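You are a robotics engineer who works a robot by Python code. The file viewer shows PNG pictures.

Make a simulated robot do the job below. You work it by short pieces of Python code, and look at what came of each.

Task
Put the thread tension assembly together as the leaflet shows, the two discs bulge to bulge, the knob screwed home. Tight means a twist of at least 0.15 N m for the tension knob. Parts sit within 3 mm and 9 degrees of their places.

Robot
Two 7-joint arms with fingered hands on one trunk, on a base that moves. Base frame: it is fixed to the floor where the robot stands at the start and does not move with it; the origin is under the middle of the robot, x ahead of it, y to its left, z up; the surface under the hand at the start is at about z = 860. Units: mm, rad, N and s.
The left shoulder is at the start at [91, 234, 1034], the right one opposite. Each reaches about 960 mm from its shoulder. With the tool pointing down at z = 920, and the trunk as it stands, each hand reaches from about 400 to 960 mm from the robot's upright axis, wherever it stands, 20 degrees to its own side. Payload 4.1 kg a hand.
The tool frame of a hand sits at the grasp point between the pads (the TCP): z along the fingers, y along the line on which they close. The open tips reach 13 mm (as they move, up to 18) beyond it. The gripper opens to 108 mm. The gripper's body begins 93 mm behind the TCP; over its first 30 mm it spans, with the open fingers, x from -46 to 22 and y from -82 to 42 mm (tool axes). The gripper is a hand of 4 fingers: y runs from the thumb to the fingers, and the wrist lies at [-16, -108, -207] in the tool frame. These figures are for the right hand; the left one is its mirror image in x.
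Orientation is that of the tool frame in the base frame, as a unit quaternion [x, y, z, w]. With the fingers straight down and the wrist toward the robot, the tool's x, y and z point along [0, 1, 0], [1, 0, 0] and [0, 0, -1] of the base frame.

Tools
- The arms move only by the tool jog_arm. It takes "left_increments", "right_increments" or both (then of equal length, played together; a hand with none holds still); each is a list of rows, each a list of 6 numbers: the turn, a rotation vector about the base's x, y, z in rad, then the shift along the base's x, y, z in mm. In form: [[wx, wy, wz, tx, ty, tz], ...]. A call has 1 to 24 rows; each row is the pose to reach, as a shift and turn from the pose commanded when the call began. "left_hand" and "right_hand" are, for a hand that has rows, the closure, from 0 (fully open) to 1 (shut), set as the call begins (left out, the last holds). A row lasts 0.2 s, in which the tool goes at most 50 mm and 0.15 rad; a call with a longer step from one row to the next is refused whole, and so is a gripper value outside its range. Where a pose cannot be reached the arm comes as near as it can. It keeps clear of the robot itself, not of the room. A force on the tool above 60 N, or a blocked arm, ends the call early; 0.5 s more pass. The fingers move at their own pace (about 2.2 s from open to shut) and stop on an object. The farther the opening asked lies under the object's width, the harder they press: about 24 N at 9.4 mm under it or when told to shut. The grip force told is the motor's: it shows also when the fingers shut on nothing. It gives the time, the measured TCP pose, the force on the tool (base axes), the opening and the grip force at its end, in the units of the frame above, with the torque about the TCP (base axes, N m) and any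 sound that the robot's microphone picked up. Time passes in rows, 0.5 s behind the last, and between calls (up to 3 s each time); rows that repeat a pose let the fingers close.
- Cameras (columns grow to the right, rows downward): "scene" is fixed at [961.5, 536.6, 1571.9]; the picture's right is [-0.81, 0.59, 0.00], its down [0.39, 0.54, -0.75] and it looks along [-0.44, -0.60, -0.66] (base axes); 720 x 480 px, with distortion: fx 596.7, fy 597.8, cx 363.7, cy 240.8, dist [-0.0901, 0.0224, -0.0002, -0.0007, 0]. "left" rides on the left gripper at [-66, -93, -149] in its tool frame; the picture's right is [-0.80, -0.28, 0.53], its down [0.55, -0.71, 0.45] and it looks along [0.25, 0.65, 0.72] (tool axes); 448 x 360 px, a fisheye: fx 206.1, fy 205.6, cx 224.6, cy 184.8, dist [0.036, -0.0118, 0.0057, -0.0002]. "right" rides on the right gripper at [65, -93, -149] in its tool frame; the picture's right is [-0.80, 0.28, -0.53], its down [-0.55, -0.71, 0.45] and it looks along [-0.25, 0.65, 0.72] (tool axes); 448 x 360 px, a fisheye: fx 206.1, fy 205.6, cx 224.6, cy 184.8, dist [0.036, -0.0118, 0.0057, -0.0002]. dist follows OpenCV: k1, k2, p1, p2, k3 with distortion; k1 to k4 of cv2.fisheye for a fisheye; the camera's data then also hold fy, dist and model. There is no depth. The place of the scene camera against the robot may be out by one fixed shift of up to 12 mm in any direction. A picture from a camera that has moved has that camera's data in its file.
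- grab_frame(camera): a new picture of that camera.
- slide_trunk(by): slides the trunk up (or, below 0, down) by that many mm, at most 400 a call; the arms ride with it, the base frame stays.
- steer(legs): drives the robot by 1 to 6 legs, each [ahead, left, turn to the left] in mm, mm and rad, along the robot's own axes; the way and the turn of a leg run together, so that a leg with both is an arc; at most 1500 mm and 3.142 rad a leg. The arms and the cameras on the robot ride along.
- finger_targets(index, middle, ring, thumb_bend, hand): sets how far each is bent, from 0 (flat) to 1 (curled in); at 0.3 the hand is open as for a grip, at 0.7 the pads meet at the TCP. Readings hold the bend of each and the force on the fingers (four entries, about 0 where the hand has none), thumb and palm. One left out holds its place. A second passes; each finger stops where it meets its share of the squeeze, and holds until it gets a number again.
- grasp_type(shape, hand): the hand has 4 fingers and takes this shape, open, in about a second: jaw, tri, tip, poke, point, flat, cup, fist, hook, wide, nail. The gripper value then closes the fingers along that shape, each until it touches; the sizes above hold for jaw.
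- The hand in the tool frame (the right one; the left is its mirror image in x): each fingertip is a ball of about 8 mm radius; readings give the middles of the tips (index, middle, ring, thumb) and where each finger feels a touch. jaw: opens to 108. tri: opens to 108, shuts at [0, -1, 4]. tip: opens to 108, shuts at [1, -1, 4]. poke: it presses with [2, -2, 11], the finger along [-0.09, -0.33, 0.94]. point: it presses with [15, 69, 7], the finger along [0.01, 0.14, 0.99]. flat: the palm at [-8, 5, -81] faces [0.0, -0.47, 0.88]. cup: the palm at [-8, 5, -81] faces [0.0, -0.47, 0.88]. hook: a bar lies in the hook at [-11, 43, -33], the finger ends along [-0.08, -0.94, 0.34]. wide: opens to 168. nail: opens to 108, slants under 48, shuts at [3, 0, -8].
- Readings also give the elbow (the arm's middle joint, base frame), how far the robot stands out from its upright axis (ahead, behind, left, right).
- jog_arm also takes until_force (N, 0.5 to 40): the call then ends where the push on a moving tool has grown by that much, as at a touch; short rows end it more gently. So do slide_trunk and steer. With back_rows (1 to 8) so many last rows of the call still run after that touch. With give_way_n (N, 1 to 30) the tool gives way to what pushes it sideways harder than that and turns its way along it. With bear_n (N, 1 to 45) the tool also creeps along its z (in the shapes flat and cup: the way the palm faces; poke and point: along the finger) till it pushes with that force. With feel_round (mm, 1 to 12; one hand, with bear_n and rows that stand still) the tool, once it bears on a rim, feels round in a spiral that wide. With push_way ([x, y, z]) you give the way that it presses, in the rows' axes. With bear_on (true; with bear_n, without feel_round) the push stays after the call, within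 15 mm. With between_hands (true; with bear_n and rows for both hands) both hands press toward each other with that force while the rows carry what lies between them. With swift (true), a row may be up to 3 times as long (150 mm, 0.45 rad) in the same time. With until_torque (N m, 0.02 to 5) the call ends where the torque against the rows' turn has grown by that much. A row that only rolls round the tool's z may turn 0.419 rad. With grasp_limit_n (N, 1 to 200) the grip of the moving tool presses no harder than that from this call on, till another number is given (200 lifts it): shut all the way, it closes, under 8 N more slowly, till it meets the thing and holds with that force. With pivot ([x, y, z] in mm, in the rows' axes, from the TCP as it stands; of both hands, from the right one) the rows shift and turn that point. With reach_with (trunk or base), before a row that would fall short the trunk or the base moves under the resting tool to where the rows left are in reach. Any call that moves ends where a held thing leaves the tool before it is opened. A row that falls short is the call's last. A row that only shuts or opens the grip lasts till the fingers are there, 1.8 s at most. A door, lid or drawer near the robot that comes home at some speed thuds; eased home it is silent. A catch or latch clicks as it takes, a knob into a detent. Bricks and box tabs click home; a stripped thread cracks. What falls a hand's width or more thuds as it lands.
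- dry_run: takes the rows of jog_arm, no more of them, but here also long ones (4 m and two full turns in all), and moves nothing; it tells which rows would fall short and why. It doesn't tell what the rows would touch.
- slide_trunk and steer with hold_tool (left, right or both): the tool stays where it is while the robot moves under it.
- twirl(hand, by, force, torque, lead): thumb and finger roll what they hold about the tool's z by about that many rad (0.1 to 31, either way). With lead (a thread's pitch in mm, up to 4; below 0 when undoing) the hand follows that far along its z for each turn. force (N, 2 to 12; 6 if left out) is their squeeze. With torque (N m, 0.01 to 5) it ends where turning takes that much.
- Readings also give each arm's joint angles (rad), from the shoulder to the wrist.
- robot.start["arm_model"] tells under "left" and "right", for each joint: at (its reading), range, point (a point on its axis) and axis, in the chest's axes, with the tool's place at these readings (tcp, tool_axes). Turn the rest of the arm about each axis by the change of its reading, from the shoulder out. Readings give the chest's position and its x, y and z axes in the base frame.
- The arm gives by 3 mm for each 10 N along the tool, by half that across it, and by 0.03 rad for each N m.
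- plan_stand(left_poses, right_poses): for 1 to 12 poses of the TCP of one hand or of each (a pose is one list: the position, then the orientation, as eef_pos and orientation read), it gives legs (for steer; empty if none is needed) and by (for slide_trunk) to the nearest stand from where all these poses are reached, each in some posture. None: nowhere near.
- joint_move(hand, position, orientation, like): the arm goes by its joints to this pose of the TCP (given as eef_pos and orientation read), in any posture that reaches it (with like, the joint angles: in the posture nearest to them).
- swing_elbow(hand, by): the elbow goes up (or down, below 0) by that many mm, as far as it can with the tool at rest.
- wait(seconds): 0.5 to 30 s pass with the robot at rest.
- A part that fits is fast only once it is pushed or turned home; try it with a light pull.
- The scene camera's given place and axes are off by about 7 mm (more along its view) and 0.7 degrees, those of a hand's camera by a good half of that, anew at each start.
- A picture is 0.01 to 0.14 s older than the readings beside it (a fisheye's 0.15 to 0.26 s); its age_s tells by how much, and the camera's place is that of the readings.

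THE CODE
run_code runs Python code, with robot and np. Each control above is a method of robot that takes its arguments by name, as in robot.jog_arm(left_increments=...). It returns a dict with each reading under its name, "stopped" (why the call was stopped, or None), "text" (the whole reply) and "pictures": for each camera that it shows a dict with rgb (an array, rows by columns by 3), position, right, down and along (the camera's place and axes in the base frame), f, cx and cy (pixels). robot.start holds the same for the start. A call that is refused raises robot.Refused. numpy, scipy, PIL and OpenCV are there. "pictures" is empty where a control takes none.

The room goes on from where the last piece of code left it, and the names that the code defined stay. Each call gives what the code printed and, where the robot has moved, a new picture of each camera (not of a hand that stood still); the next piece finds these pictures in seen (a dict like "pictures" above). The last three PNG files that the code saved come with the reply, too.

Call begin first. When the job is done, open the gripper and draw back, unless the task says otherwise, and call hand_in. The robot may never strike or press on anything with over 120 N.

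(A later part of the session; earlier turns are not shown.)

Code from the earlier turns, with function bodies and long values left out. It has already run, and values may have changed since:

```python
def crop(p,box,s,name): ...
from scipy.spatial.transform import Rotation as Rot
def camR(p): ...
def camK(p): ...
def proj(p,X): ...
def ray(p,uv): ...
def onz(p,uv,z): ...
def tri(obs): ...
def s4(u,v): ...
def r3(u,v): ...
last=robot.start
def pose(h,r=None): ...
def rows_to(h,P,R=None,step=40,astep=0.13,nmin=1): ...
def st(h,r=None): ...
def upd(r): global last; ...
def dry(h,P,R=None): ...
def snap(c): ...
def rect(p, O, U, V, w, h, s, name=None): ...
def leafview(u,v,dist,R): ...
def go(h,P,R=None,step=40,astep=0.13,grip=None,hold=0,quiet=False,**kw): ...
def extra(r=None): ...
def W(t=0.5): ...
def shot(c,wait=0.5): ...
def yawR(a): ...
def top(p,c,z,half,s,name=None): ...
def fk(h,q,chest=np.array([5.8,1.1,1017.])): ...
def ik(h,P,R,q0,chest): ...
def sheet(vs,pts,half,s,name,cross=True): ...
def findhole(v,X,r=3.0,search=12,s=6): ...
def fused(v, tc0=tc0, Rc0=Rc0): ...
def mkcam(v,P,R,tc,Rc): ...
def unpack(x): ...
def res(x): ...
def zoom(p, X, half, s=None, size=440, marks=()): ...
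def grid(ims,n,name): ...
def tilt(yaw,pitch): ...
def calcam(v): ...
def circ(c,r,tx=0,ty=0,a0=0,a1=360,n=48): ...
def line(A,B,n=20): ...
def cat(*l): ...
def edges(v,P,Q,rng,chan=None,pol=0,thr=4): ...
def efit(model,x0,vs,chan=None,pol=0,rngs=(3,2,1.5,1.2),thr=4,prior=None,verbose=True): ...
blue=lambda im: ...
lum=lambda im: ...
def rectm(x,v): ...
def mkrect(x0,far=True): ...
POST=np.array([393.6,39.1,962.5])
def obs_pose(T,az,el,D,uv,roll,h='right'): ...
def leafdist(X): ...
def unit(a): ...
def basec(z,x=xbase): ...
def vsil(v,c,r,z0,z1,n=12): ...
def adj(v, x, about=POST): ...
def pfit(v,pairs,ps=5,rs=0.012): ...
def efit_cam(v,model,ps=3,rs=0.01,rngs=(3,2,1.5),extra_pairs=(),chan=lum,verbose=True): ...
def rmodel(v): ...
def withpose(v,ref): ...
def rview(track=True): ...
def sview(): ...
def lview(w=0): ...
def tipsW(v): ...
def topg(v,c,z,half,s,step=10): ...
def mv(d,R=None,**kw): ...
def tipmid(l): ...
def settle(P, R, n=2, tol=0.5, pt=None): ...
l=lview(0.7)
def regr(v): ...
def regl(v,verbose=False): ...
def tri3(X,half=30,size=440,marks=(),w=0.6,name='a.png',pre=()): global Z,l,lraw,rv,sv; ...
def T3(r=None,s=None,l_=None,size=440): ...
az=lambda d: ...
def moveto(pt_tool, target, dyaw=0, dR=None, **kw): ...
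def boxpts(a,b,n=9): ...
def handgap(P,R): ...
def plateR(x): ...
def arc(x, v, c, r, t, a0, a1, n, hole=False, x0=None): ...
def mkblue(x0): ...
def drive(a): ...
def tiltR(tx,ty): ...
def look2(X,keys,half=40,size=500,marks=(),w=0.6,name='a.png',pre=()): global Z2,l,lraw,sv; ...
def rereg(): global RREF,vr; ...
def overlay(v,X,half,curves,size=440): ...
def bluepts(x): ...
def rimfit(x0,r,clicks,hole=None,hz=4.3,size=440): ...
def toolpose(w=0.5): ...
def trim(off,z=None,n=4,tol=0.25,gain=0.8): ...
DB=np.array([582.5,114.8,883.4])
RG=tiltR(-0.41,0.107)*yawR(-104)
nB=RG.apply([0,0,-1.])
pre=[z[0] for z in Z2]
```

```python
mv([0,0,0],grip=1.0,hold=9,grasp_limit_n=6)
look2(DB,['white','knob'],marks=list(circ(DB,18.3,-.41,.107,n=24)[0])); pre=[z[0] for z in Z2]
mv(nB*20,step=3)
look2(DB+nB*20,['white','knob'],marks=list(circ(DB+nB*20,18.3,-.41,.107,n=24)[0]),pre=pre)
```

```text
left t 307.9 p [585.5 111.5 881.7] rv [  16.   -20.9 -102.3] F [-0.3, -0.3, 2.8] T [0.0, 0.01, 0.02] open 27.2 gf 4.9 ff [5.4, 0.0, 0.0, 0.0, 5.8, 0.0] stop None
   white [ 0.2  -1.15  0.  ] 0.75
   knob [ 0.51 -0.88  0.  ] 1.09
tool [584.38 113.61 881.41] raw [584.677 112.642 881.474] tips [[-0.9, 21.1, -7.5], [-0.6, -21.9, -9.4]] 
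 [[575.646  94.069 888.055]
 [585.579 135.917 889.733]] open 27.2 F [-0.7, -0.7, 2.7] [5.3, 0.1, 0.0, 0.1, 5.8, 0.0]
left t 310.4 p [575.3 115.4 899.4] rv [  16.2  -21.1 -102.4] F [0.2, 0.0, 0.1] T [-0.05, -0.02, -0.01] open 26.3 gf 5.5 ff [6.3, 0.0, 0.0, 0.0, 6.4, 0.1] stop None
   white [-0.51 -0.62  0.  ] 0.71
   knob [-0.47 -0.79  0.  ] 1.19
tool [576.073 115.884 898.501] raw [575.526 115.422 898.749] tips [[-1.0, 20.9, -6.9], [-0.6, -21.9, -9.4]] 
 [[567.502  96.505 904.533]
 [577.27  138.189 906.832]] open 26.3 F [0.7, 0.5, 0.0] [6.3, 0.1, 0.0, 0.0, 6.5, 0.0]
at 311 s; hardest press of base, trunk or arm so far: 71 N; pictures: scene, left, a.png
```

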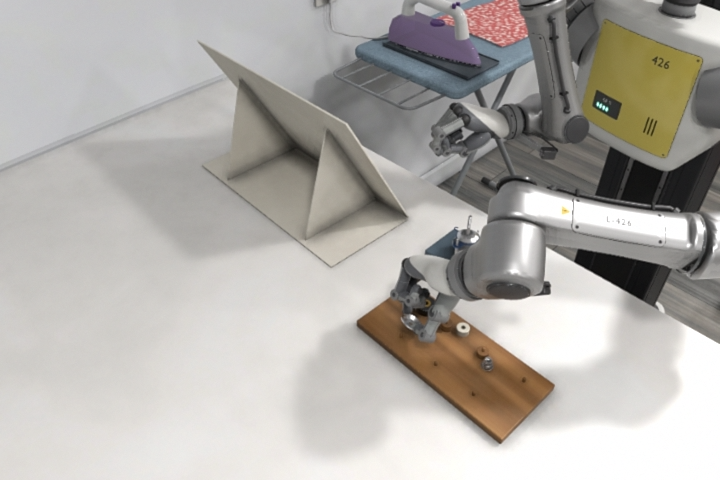

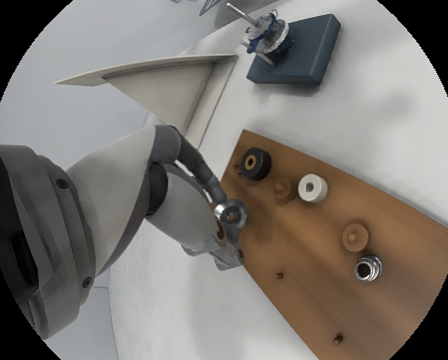

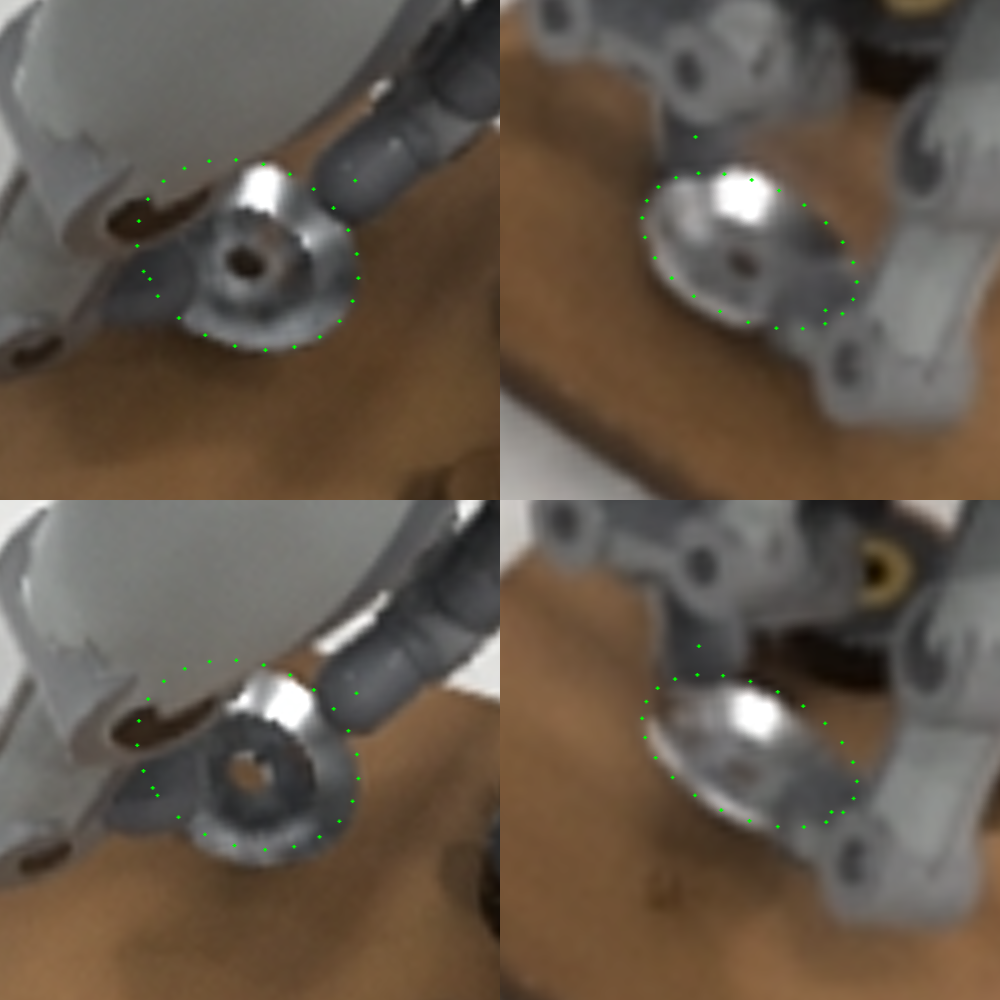

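```python
go('left',[560,120,985],step=12,quiet=True)
go('left',[480,90,990],yawR(-65),step=15,astep=0.07,quiet=True)
go('left',[394,39,980],step=15,hold=2)
tri3([394,39,972],half=30,marks=[POST]); print(tipsW(l))
```

```text
left t 317.7 p [394.4  39.1 980.5] rv [ -0.1  -0.1 -65. ] F [-0.6, -0.1, -0.4] T [0.02, -0.03, -0.02] open 26.4 gf 5.7 ff [8.0, 0.1, 0.0, 0.0, 7.4, 0.0] stop None
tool [392.937  39.256 980.87 ] [ -0.135  -0.115 -65.05 ] raw [393.923  39.301 980.238] rcam [-0.06  -0.001  0.109]
[[400.843  19.904 987.83 ]
 [384.454  57.507 990.214]]
at 318 s; hardest press of base, trunk or arm so far: 71 N; pictures: scene, left, a.png
```

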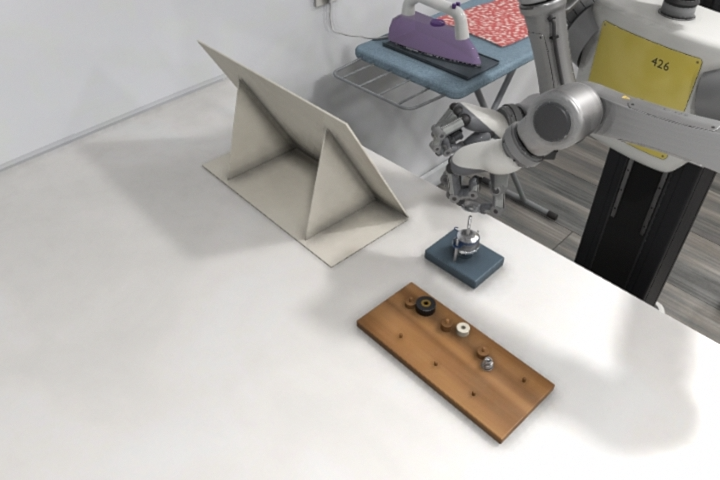

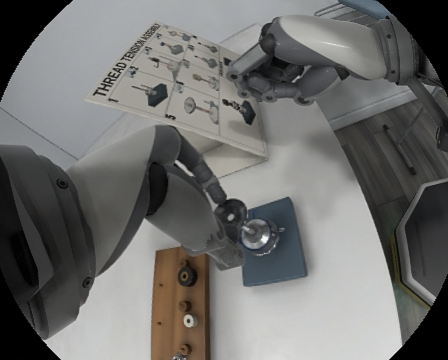

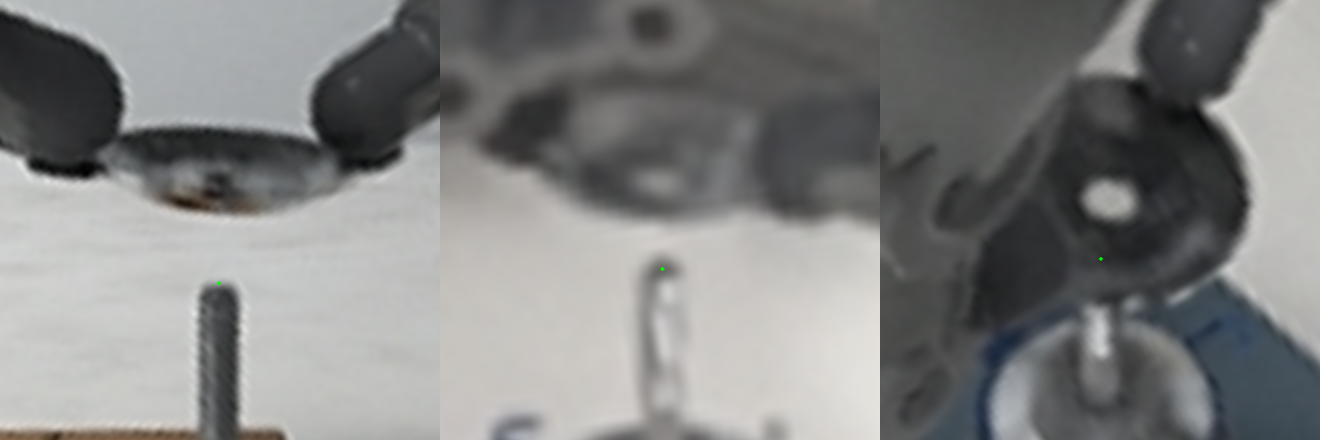

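```python
H=T3(r=(218,185),s=(656,182),l_=(1108,200))
xd,H2=rimfit(np.array([393,39,981,-.15,-.05]),18.2,[[(130,135),(160,129),(215,126),(290,133),(320,143)],[(560,180),(600,208),(660,220),(720,213)],[(1090,76),(1130,76),(1215,115),(1243,160),(1250,205),(1235,250),(1190,286),(1130,300)]],hole=[(218,185),(656,182),(1108,200)],hz=-3.8)
print(H2)
grid([overlay(v,[394,39,972],30,np.vstack([circ(xd[:3],18.2,xd[3],xd[4],n=36)[0],circ(H2,3.4,xd[3],xd[4],n=8)[0]])) for v in (rv,sv,l)],3,'a.png')
```

```text
[393.11   38.387 977.106] [[0.85, 0.18], [0.34, 0.31], [-0.16, 0.07]]
rim [392.342  38.018 981.134  -0.116  -0.067] tilt 7.6 low az 210.0 [-0.7 -0.2  0.2  0.2 -0.3 -1.4 -0.7 -0.5 -0.6 -0.3  0.1  0.5  0.2  0.1  0.1 -0.4 -0.6  2.1  0.   0.9  0.1  0.  -0.4]
[392.779  38.27  977.368]
at 318 s; hardest press of base, trunk or arm so far: 71 N; pictures: a.png
```

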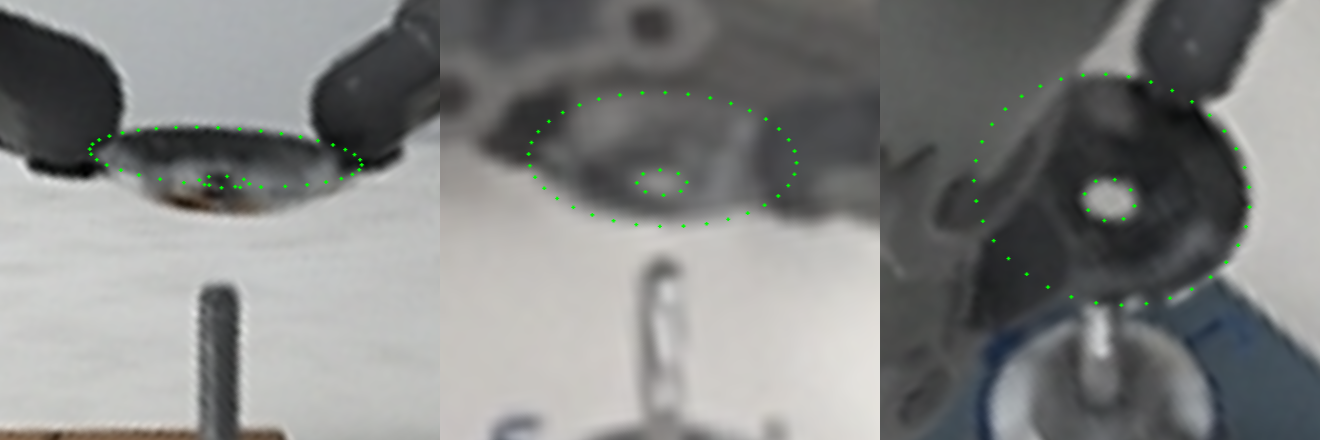

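```python
H=(H+H2)/2; Ht=l['Rt'].inv().apply(H-l['P'])
moveto(Ht,POST+[0,0,5],dR=tiltR(-0.13,-0.055).inv(),astep=0.04,step=3,hold=1)
tri3([393.6,39.1,967],half=22,marks=[POST,POST+[0,0,5]]); off=l['Rt'].apply(Ht); print(l['P']+off)
```

```text
move [ 1.12   0.968 -9.022]
left t 319.5 p [394.7  38.8 970.4] rv [ -7.    4.5 -65.1] F [-1.2, -0.3, -0.2] T [0.01, 0.01, 0.03] open 26.4 gf 5.8 ff [8.2, 0.0, 0.0, 0.0, 7.4, 0.0] stop None
tool [394.401  39.002 970.456] [ -6.977   4.392 -65.005] raw [394.454  38.539 970.08 ] rcam [-0.091  0.034  0.144]
[393.963  37.876 966.906]
at 320 s; hardest press of base, trunk or arm so far: 71 N; pictures: scene, left, a.png
```

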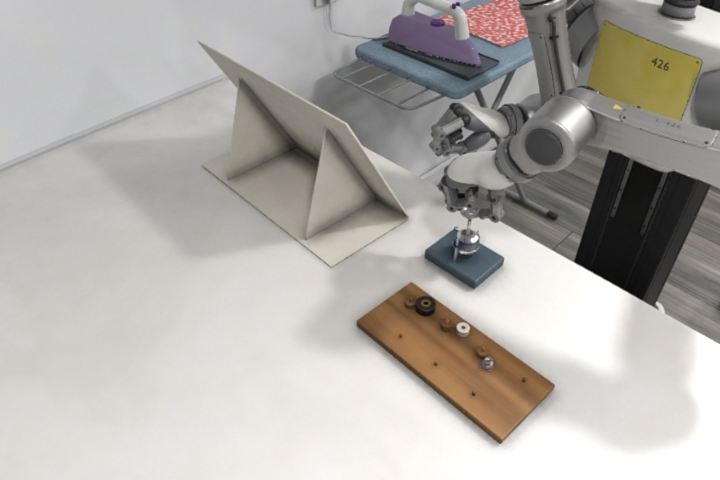

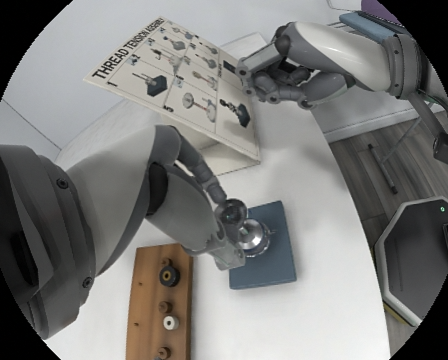

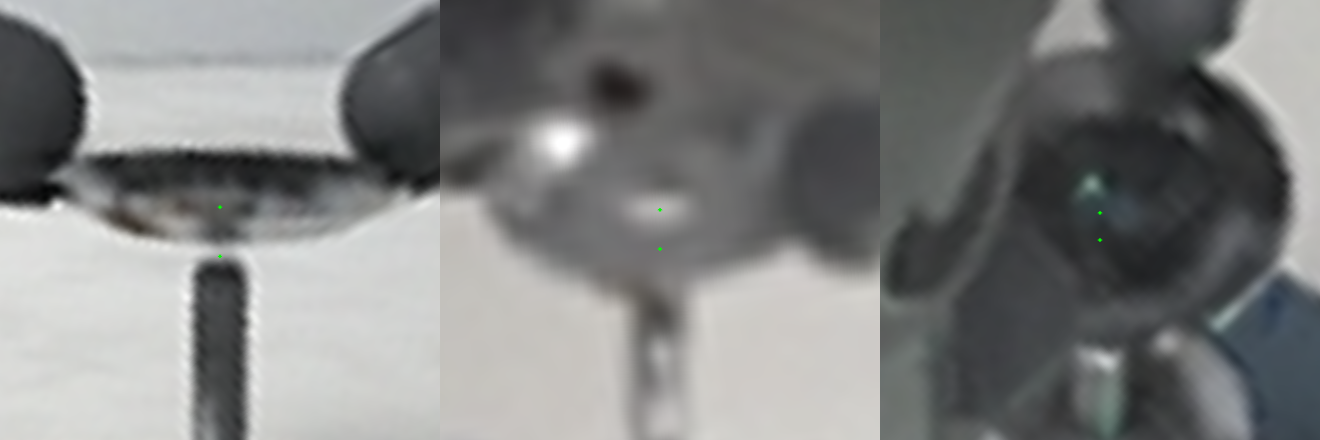

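```python
mv([-0.1,0.9,-0.8],hold=1,quiet=True)
tri3([393.6,39.1,967],half=22,marks=[POST,POST+[0,0,4]]); print(l['P']+off)
```

```text
tool [394.14   39.999 970.657] [ -7.005   4.409 -64.991] raw [394.377  39.885 969.947] rcam [-0.097 -0.008  0.112]
[393.702  38.874 967.107]
at 321 s; hardest press of base, trunk or arm so far: 71 N; pictures: scene, a.png
```

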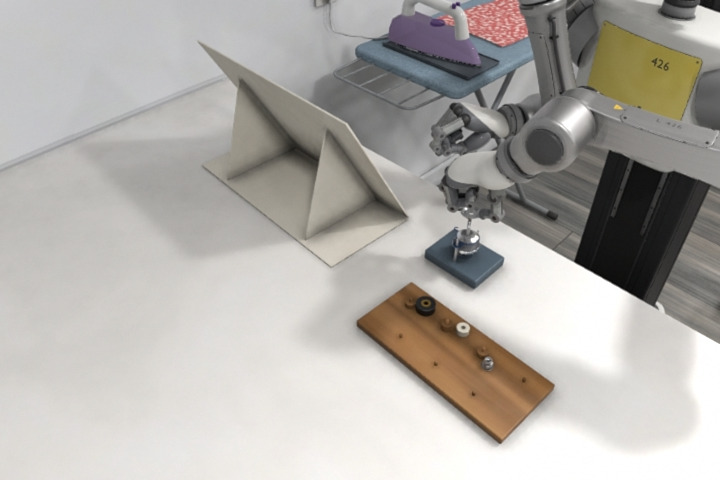

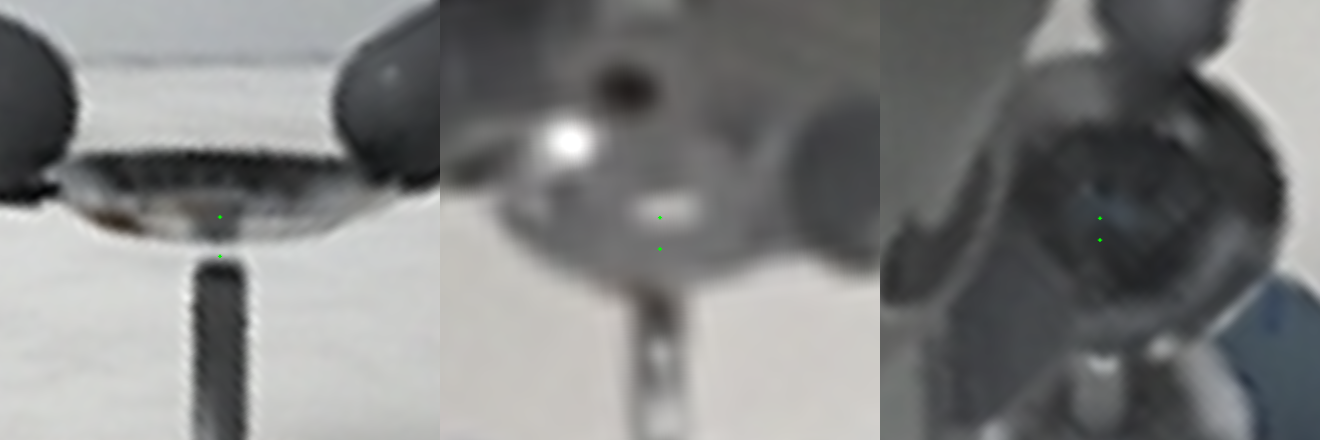

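```python
mv([0.6,0,-1.0],hold=1,quiet=True)
tri3([393.6,39.1,967],half=22,marks=[POST,POST+[0,0,3]]); print(l['P']+off); pre=[z[0] for z in Z]
mv([0,0,-8],step=0.4,until_force=1.5)
tri3([393.6,39.1,963],half=22,marks=[POST],pre=pre); print(l['P']+off); st('left')
```

```text
tool [394.316  40.256 969.873] [ -7.006   4.382 -65.091] raw [394.628  40.349 969.439] rcam [-0.19  -0.026  0.185]
[393.878  39.131 966.323]
left t 326.5 p [394.4  40.7 959.9] rv [ -7.2   4.5 -65. ] F [-0.7, 0.0, 0.4] T [0.05, -0.02, 0.03] open 26.4 gf 5.7 ff [8.2, 0.1, 0.1, 0.1, 7.6, 0.0] stop None
tool [394.763  40.26  961.318] [ -7.062   4.439 -65.035] raw [394.908  40.557 961.129] rcam [ 0.064 -0.039  0.025]
[394.325  39.134 957.767]
left t 327.1 p [394.5  40.7 960. ] rv [ -7.2   4.5 -65. ] F [0.1, -0.7, 0.4] T [-0.02, -0.01, 0.03] open 26.4 gf 5.8 ff [8.2, 0.1, 0.0, 0.0, 7.6, 0.0] stop None
at 327 s; hardest press of base, trunk or arm so far: 71 N; pictures: scene, left, a.png
```

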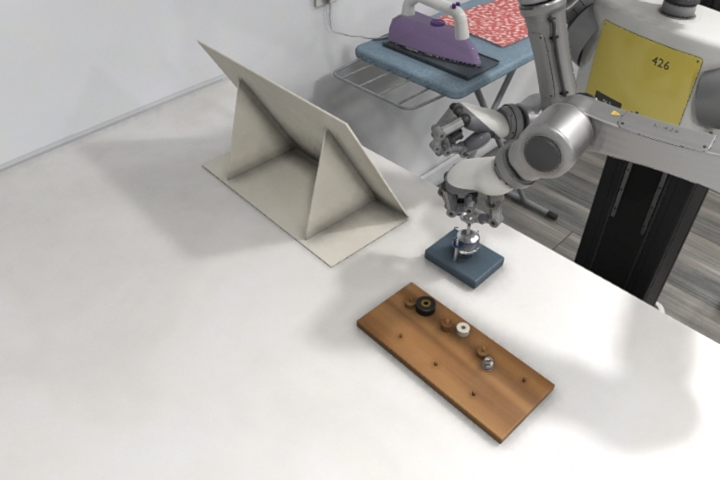

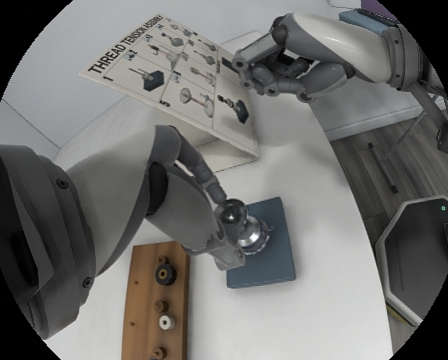

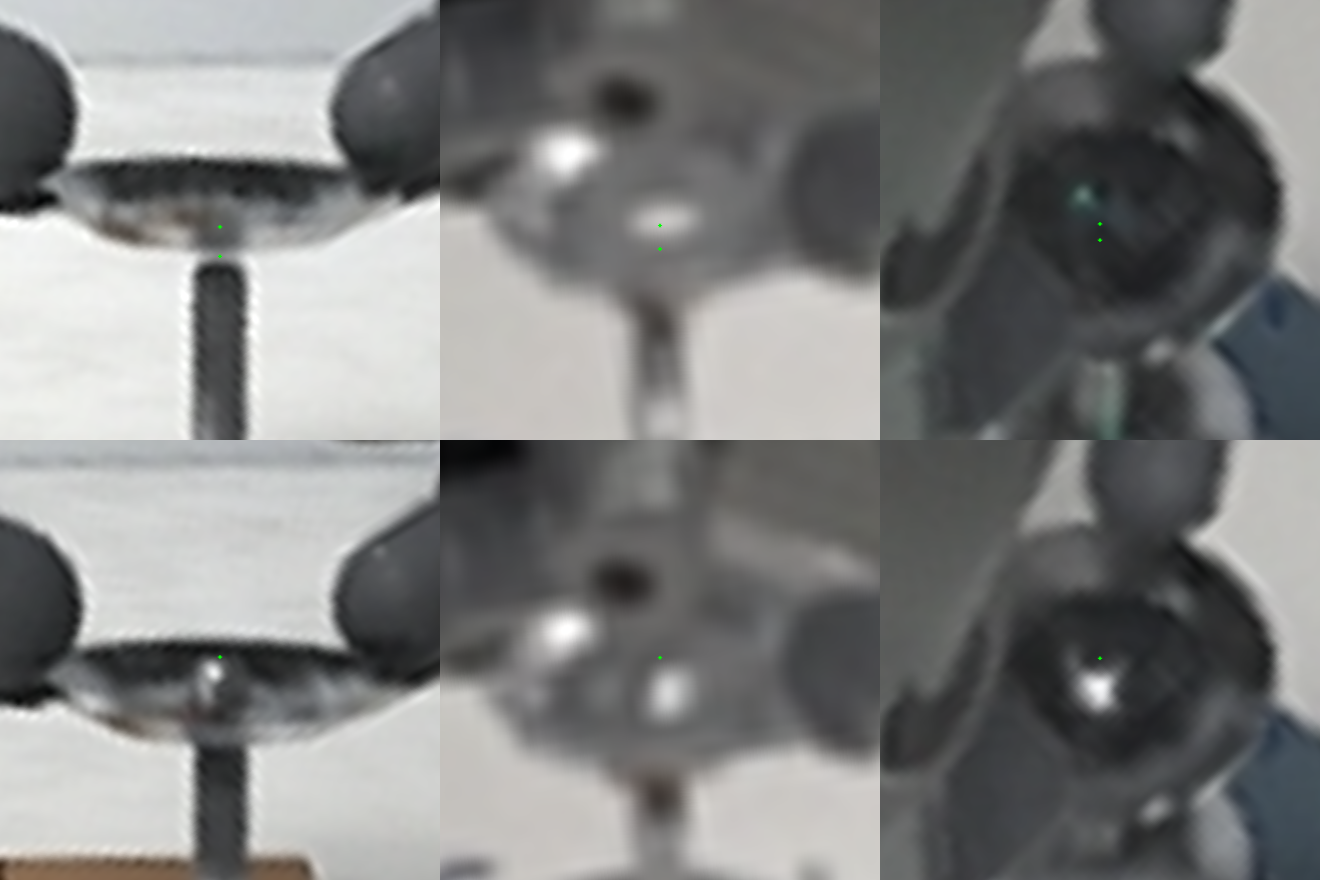

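```python
mv([-0.2,-0.3,-26],step=1.5,until_force=2.5)
if not last['stopped']: mv([0,0,-10],step=0.6,until_force=1.8)
tri3([393.6,39.1,926],half=36); print(l['P']+off); st('left')
```

```text
left t 331.0 p [394.6  38.6 935.3] rv [ -7.3   4.5 -65. ] F [0.2, 0.5, -0.4] T [0.0, 0.0, -0.03] open 26.7 gf 6.5 ff [8.4, 0.0, 0.0, 0.0, 8.2, 0.0] stop None
left t 335.2 p [395.2  39.5 927.1] rv [ -7.2   4.5 -65. ] F [0.2, 0.3, 1.6] T [0.02, -0.03, -0.01] open 18.2 gf 6.4 ff [0.4, 0.0, 0.0, 0.0, 1.4, 0.1] stop stopped in row 17 (left hand): the force on the tool changed by as much as was asked; the commanded pose now lies on the row's line, as far along as the tool got
tool [394.562  39.406 927.361] [ -6.976   4.478 -64.985] raw [395.29   38.692 927.322] rcam [-0.455 -1.539  0.408]
[394.124  38.28  923.811]
left t 335.8 p [395.3  39.3 927.4] rv [ -7.2   4.5 -65. ] F [1.0, -1.1, 2.3] T [0.02, -0.03, 0.0] open 11.3 gf 3.6 ff [0.0, 0.1, 0.0, 0.1, 0.1, 0.0] stop None
at 336 s; hardest press of base, trunk or arm so far: 71 N; pictures: scene, left, a.png
```

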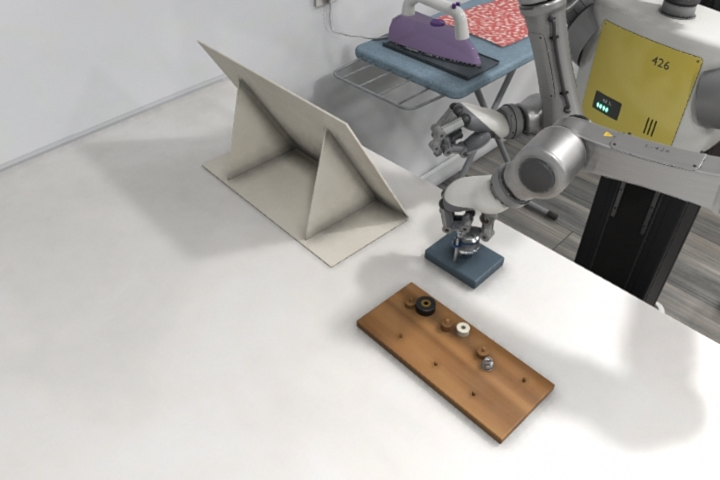

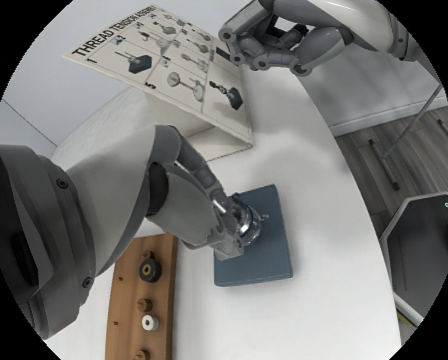

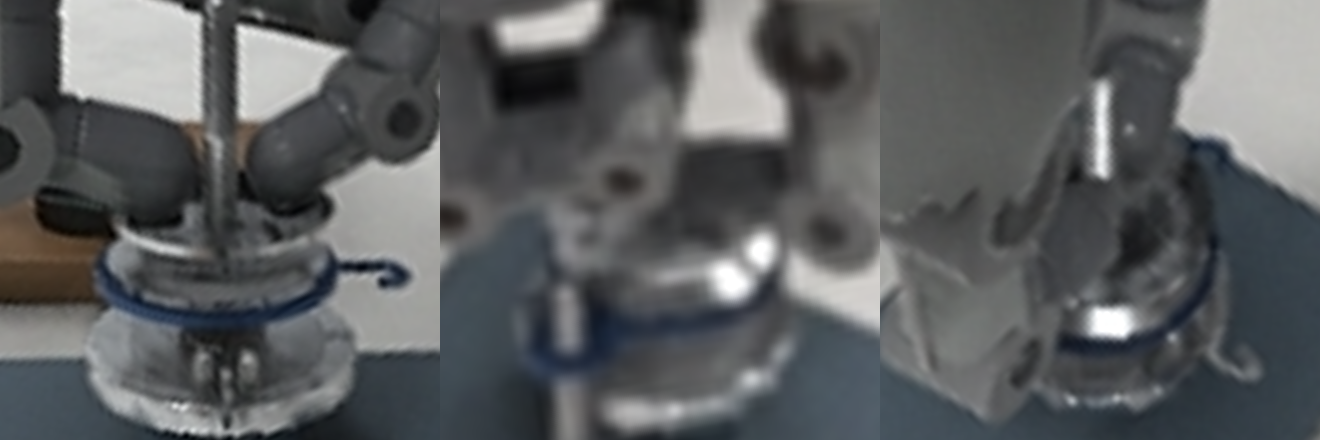

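```python
mv([0,0,2.5],grip=0.84,hold=5)
mv([0,0,10],step=3,quiet=True); mv([0,0,55],step=12,grip=0.72)
tri3([393.6,39.1,926],half=32)
```

```text
left t 337.3 p [394.7  39.4 929.9] rv [ -7.2   4.5 -65. ] F [-0.1, -0.2, 1.4] T [-0.01, 0.03, 0.02] open 16.7 gf 0.1 ff [0.3, 0.0, 0.0, 0.0, 0.4, 0.1] stop None
left t 339.9 p [395.5  40.8 995.1] rv [ -7.2   4.5 -65. ] F [0.2, 0.5, -0.3] T [0.06, -0.02, 0.0] open 30.1 gf 0.2 ff [0.0, 0.0, 0.0, 0.0, 0.0, 0.1] stop None
tool [394.368  39.406 994.763] [ -7.086   4.387 -65.059] raw [394.788  40.14  993.976] rcam [ 0.099 -0.08  -0.023]
at 341 s; hardest press of base, trunk or arm so far: 71 N; pictures: scene, left, a.png
```

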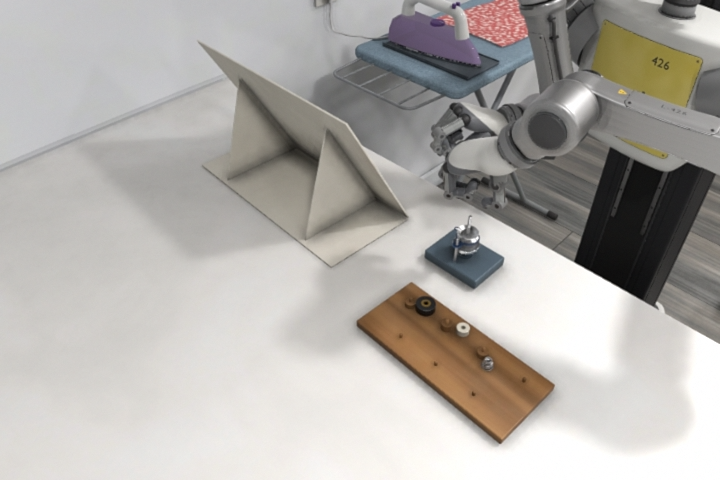

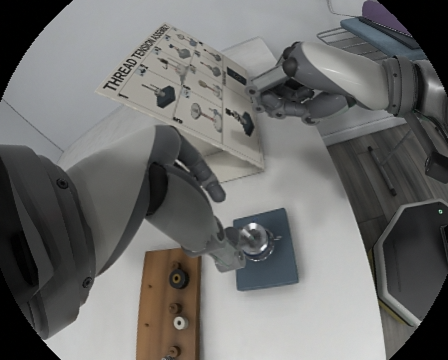

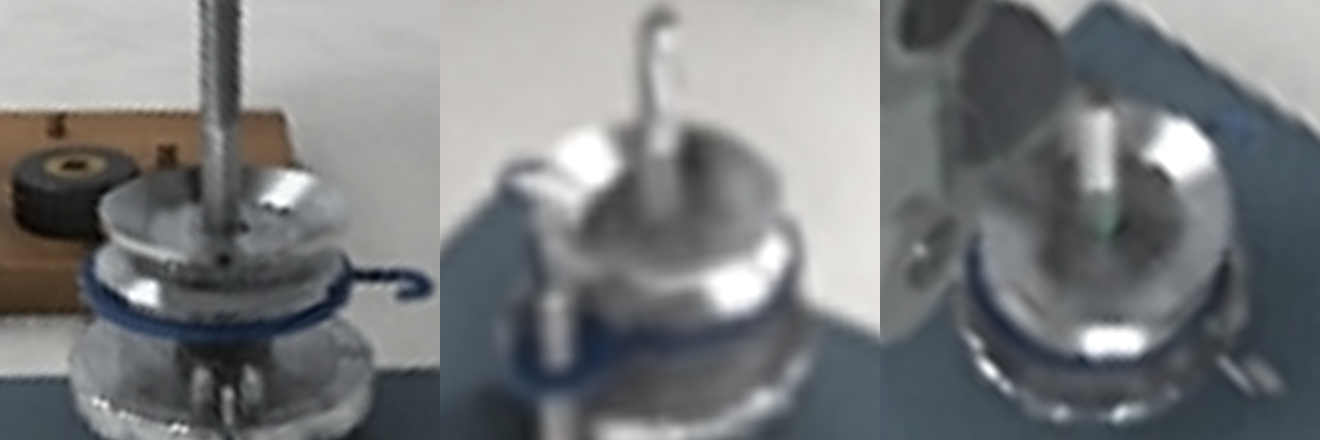

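```python
WH=np.array([509.66,160.6,884.8]); TL=Rot.from_euler('y',-2,degrees=True)
go('left',[470,130,1000],yawR(-30),quiet=True)
go('left',WH+[1,0,22],TL*yawR(0),grip=0.72,hold=2,step=25); print(last['left_joint angles'])
look2(WH,['white','knob'],marks=[WH]); pre=[z[0] for z in Z2]
moveto([-1.5,-0.4,0],[WH[0],WH[1],882],step=4,hold=1,until_force=3)
look2(WH,['white','knob'],marks=[WH],pre=pre); print(l['Rt'].inv().apply(WH-l['P']))
```

```text
left t 343.8 p [509.9 160.6 904.7] rv [ 0.  -1.6  0.2] F [0.0, -0.1, -0.4] T [0.02, -0.01, -0.01] open 30.1 gf 0.0 ff [0.0, 0.1, 0.1, 0.0, 0.0, 0.0] stop None
[1.508, 1.012, -1.538, 1.93, 0.925, -1.134, 1.459]
   white [-0.34 -0.22  0.  ] 0.6
   knob [-0.06 -0.07  0.  ] 1.27
tool [510.406 160.537 904.945] raw [510.289 160.438 904.808] tips [[-1.3, 22.6, -7.2], [-0.2, -22.7, -8.8]] 
 [[532.789 159.243 912.794]
 [487.462 160.319 913.086]] open 30.1 F [-1.1, -0.1, 0.3] [0.1, 0.1, 0.0, 0.0, 0.0, 0.0]
move [ -0.347   1.563 -22.933]
left t 346.1 p [510.3 163.1 882.4] rv [ 0.1 -1.5  0. ] F [-0.2, -0.6, 0.7] T [-0.02, 0.02, 0.02] open 30.1 gf 0.0 ff [0.0, 0.0, 0.1, 0.0, 0.1, 0.0] stop None
   white [0.24 0.5  0.  ] 0.52
   knob [0.55 0.47 0.  ] 1.29
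tool [511.074 162.094 881.901] raw [511.269 162.535 882.12 ] tips [[-1.3, 22.6, -7.2], [-0.2, -22.7, -8.8]] 
 [[533.464 160.778 889.727]
 [488.138 161.907 890.066]] open 30.1 F [-0.3, -0.4, -0.4] [0.0, 0.0, 0.1, 0.0, 0.1, 0.1]
[-1.494 -1.332 -2.937]
at 347 s; hardest press of base, trunk or arm so far: 71 N; pictures: scene, left, a.png
```

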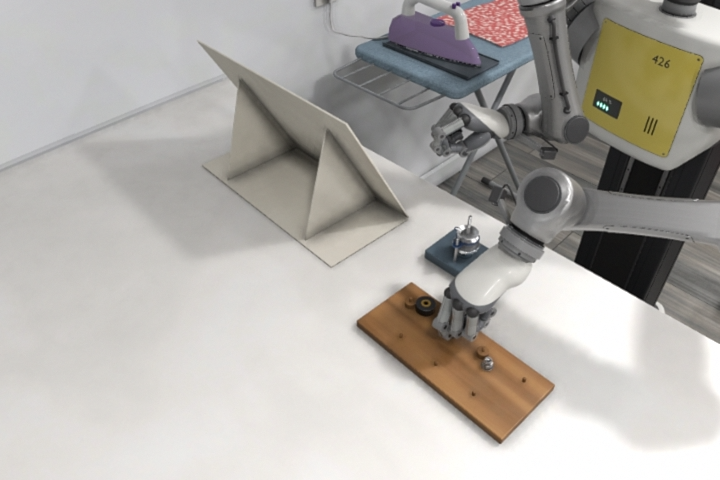

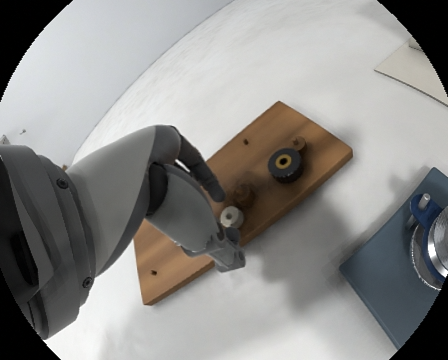

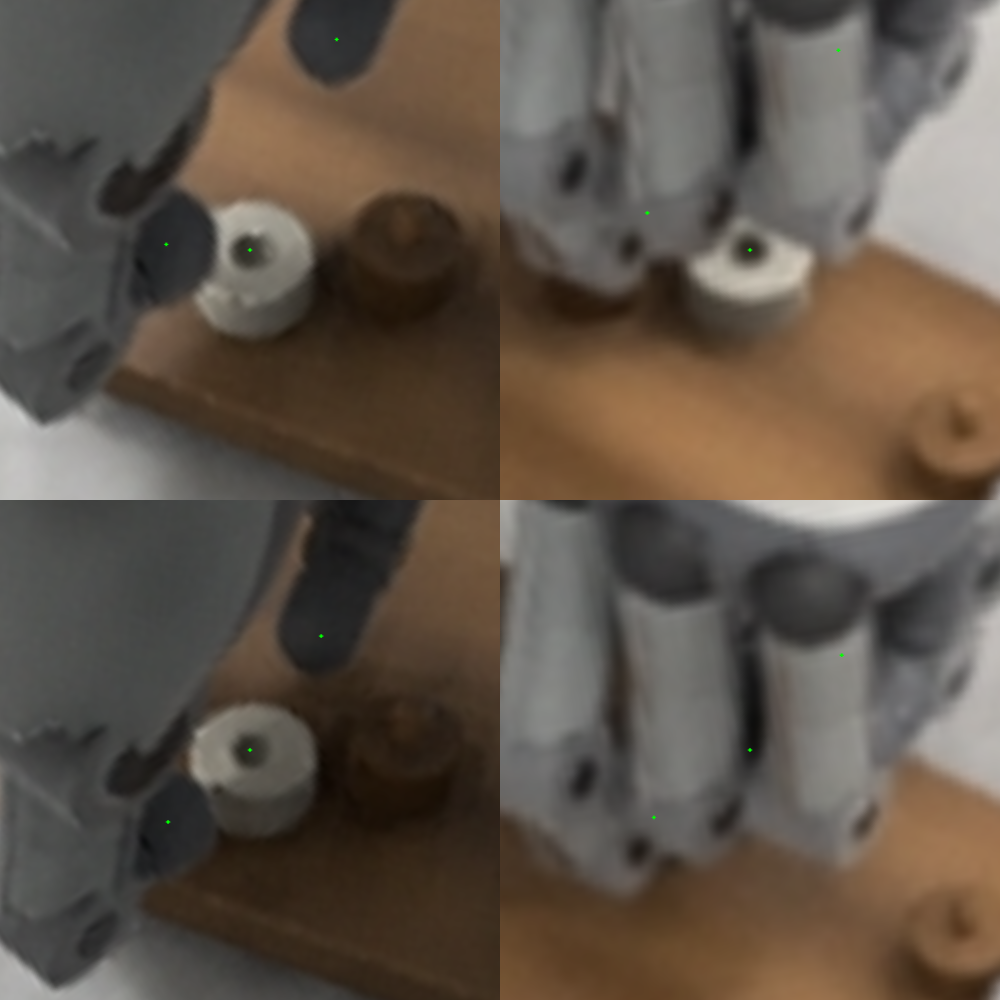

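```python
mv([-0.8,0,-3.5],step=2,hold=1,quiet=True)
mv([0,0,-7],step=0.5,until_force=1.8)
look2(WH,['white','knob'],marks=[WH]); print(l['Rt'].inv().apply(WH-l['P']))
mv([0,0,0],grip=1.0,hold=9,grasp_limit_n=7)
look2(WH,['knob'],marks=[WH]); pre=[z[0] for z in Z2]
mv([0,0,25],step=4)
look2(WH+[0,0,25],['knob'],marks=[WH+[0,0,25]],pre=pre)
```

```text
left t 350.4 p [509.5 163.2 876.4] rv [ 0.1 -1.5  0. ] F [-1.0, -0.1, 2.2] T [-0.01, 0.0, 0.01] open 30.0 gf 0.0 ff [0.0, 0.0, 0.1, 0.0, 0.7, 0.0] stop stopped in row 12 (left hand): the force on the tool changed by as much as was asked; the commanded pose now lies on the row's line, as far along as the tool got
   white [1.28 1.12 0.  ] 0.51
   knob [1.31 0.56 0.  ] 1.34
tool [509.721 162.218 874.484] raw [510.206 162.853 875.47 ] tips [[-1.3, 22.6, -7.2], [0.1, -24.1, -9.2]] 
 [[532.116 160.913 882.299]
 [485.379 162.323 883.021]] open 30.9 F [0.1, -0.6, 0.5] [0.1, 0.1, 0.0, 0.1, 0.5, 0.0]
[ -1.618   0.221 -10.314]
left t 353.4 p [509.6 163.2 876.3] rv [ 0.  -1.6  0. ] F [0.3, 0.8, 0.0] T [-0.04, 0.0, -0.02] open 15.5 gf 6.6 ff [6.5, 0.0, 0.1, 0.1, 6.0, 0.0] stop None
   knob [1.25 0.58 0.  ] 1.27
tool [509.406 162.266 874.88 ] raw [510.123 162.85  875.43 ] tips [[-2.2, 14.7, -6.6], [-0.6, -15.9, -8.6]] 
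 [[523.918 160.058 881.882]
 [493.275 161.671 883.039]] open 15.3 F [0.0, 0.4, 0.3] [6.6, 0.0, 0.0, 0.0, 6.1, 0.0]
left t 355.9 p [508.6 162.2 898.8] rv [ 0.  -1.6  0. ] F [-0.1, -0.2, -0.5] T [-0.01, -0.01, -0.03] open 15.3 gf 7.4 ff [6.2, 0.0, 0.0, 0.1, 6.2, 0.0] stop None
   knob [0.14 0.22 0.  ] 1.24
tool [509.018 162.412 898.648] raw [509.1   162.62  898.712] tips [[-2.2, 14.7, -6.6], [-0.6, -15.9, -8.6]] 
 [[523.519 160.208 905.673]
 [492.873 161.801 906.778]] open 14.3 F [0.1, -0.3, 1.0] [6.3, 0.0, 0.0, 0.0, 6.2, 0.0]
at 357 s; hardest press of base, trunk or arm so far: 71 N; pictures: scene, left, a.png
```

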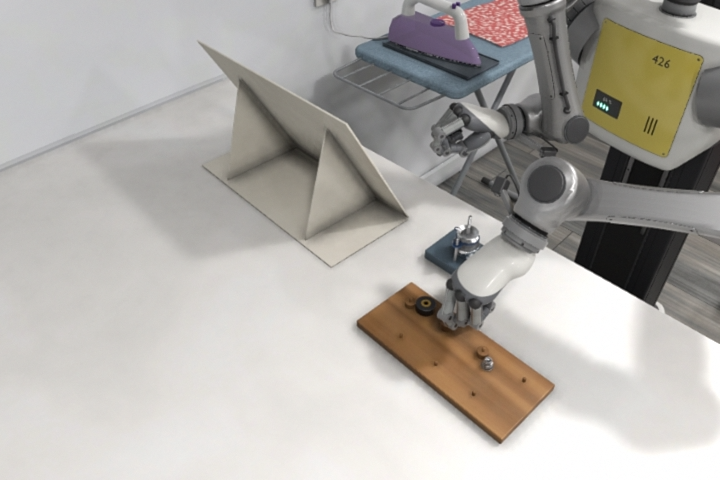

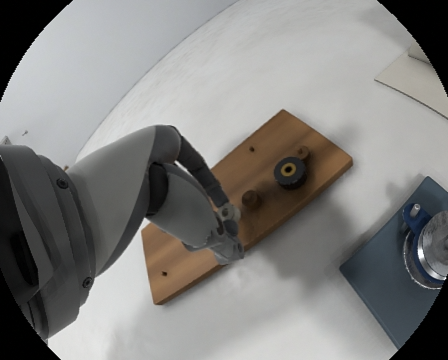

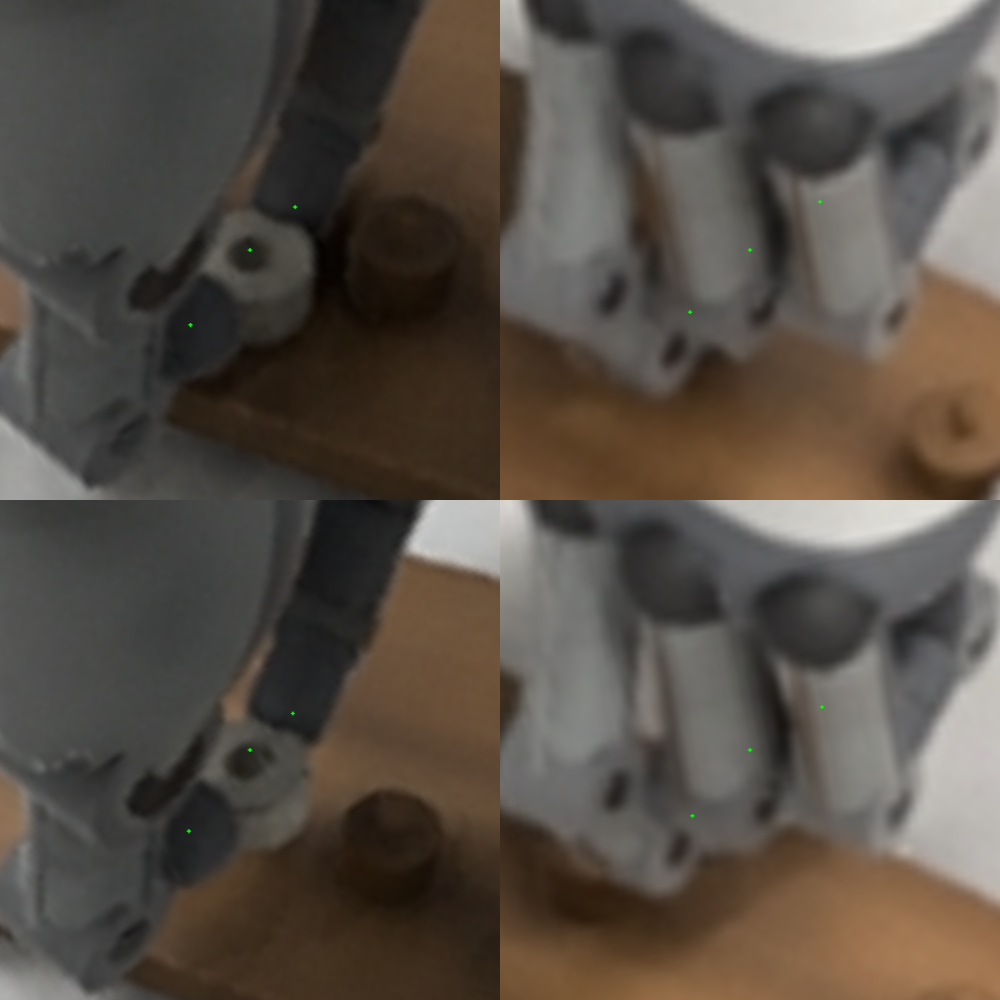

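```python
go('left',[505,160,990],step=15,quiet=True)
RZ=Rot.from_euler('z',-72,degrees=True)
go('left',[450,100,990],RZ*TL*yawR(0),step=15,astep=0.09,quiet=True)
go('left',[394,39,977],step=15,hold=2)
tri3([394,39,974],half=24,marks=[POST]); print(tipsW(l))
```

```text
left t 363.6 p [395.1  38.7 976.1] rv [ -1.3  -2.  -71.9] F [0.2, 0.1, 1.3] T [-0.04, 0.04, 0.03] open 15.3 gf 6.9 ff [6.1, 0.0, 0.0, 0.0, 5.9, 0.0] stop None
tool [393.107  38.191 975.166] [ -1.287  -1.979 -71.949] raw [393.765  38.183 975.095] rcam [ 0.053 -0.034 -0.052]
[[395.473  23.78  982.322]
 [387.498  53.422 983.146]]
at 364 s; hardest press of base, trunk or arm so far: 71 N; pictures: scene, left, a.png
```

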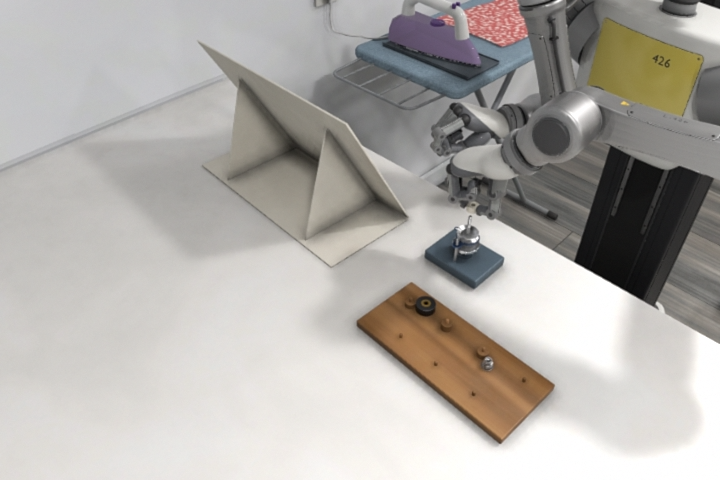

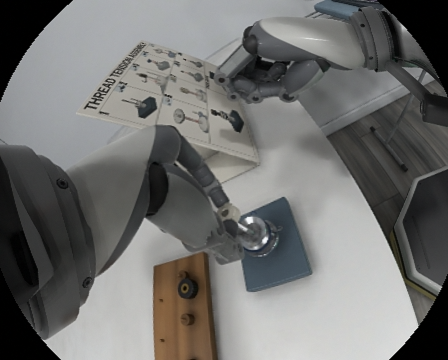

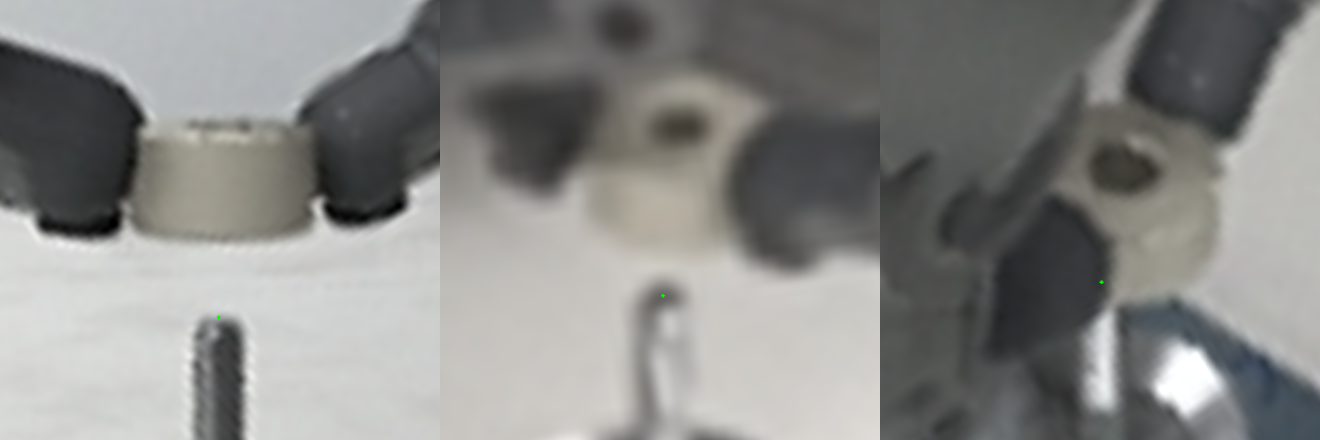

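```python
H=T3(r=(224,127),s=(680,126),l_=(1124,168))
off=H-l['P']; print(off)
mv([POST[0]-H[0],POST[1]-H[1],POST[2]+11+2.5-H[2]],step=2,hold=1,quiet=True)
def cyl(c,r,h,n=24): return np.vstack([circ(c,r,n=n)[0],circ(np.array(c)-[0,0,h],r,n=n)[0]])
tri3([393.6,39.1,969],half=20,marks=[POST,POST+[0,0,13.5]]); print(l['P']+off)
```

```text
[390.633  38.397 984.565] [[-0.12, -0.38], [-0.29, -0.03], [0.37, 0.08]]
[-2.474  0.206  9.399]
tool [395.878  38.709 968.2  ] [ -1.268  -1.958 -71.762] raw [396.233  38.004 968.245] rcam [-0.015  0.041  0.042]
[393.404  38.915 977.598]
at 367 s; hardest press of base, trunk or arm so far: 71 N; pictures: scene, left, a.png
```

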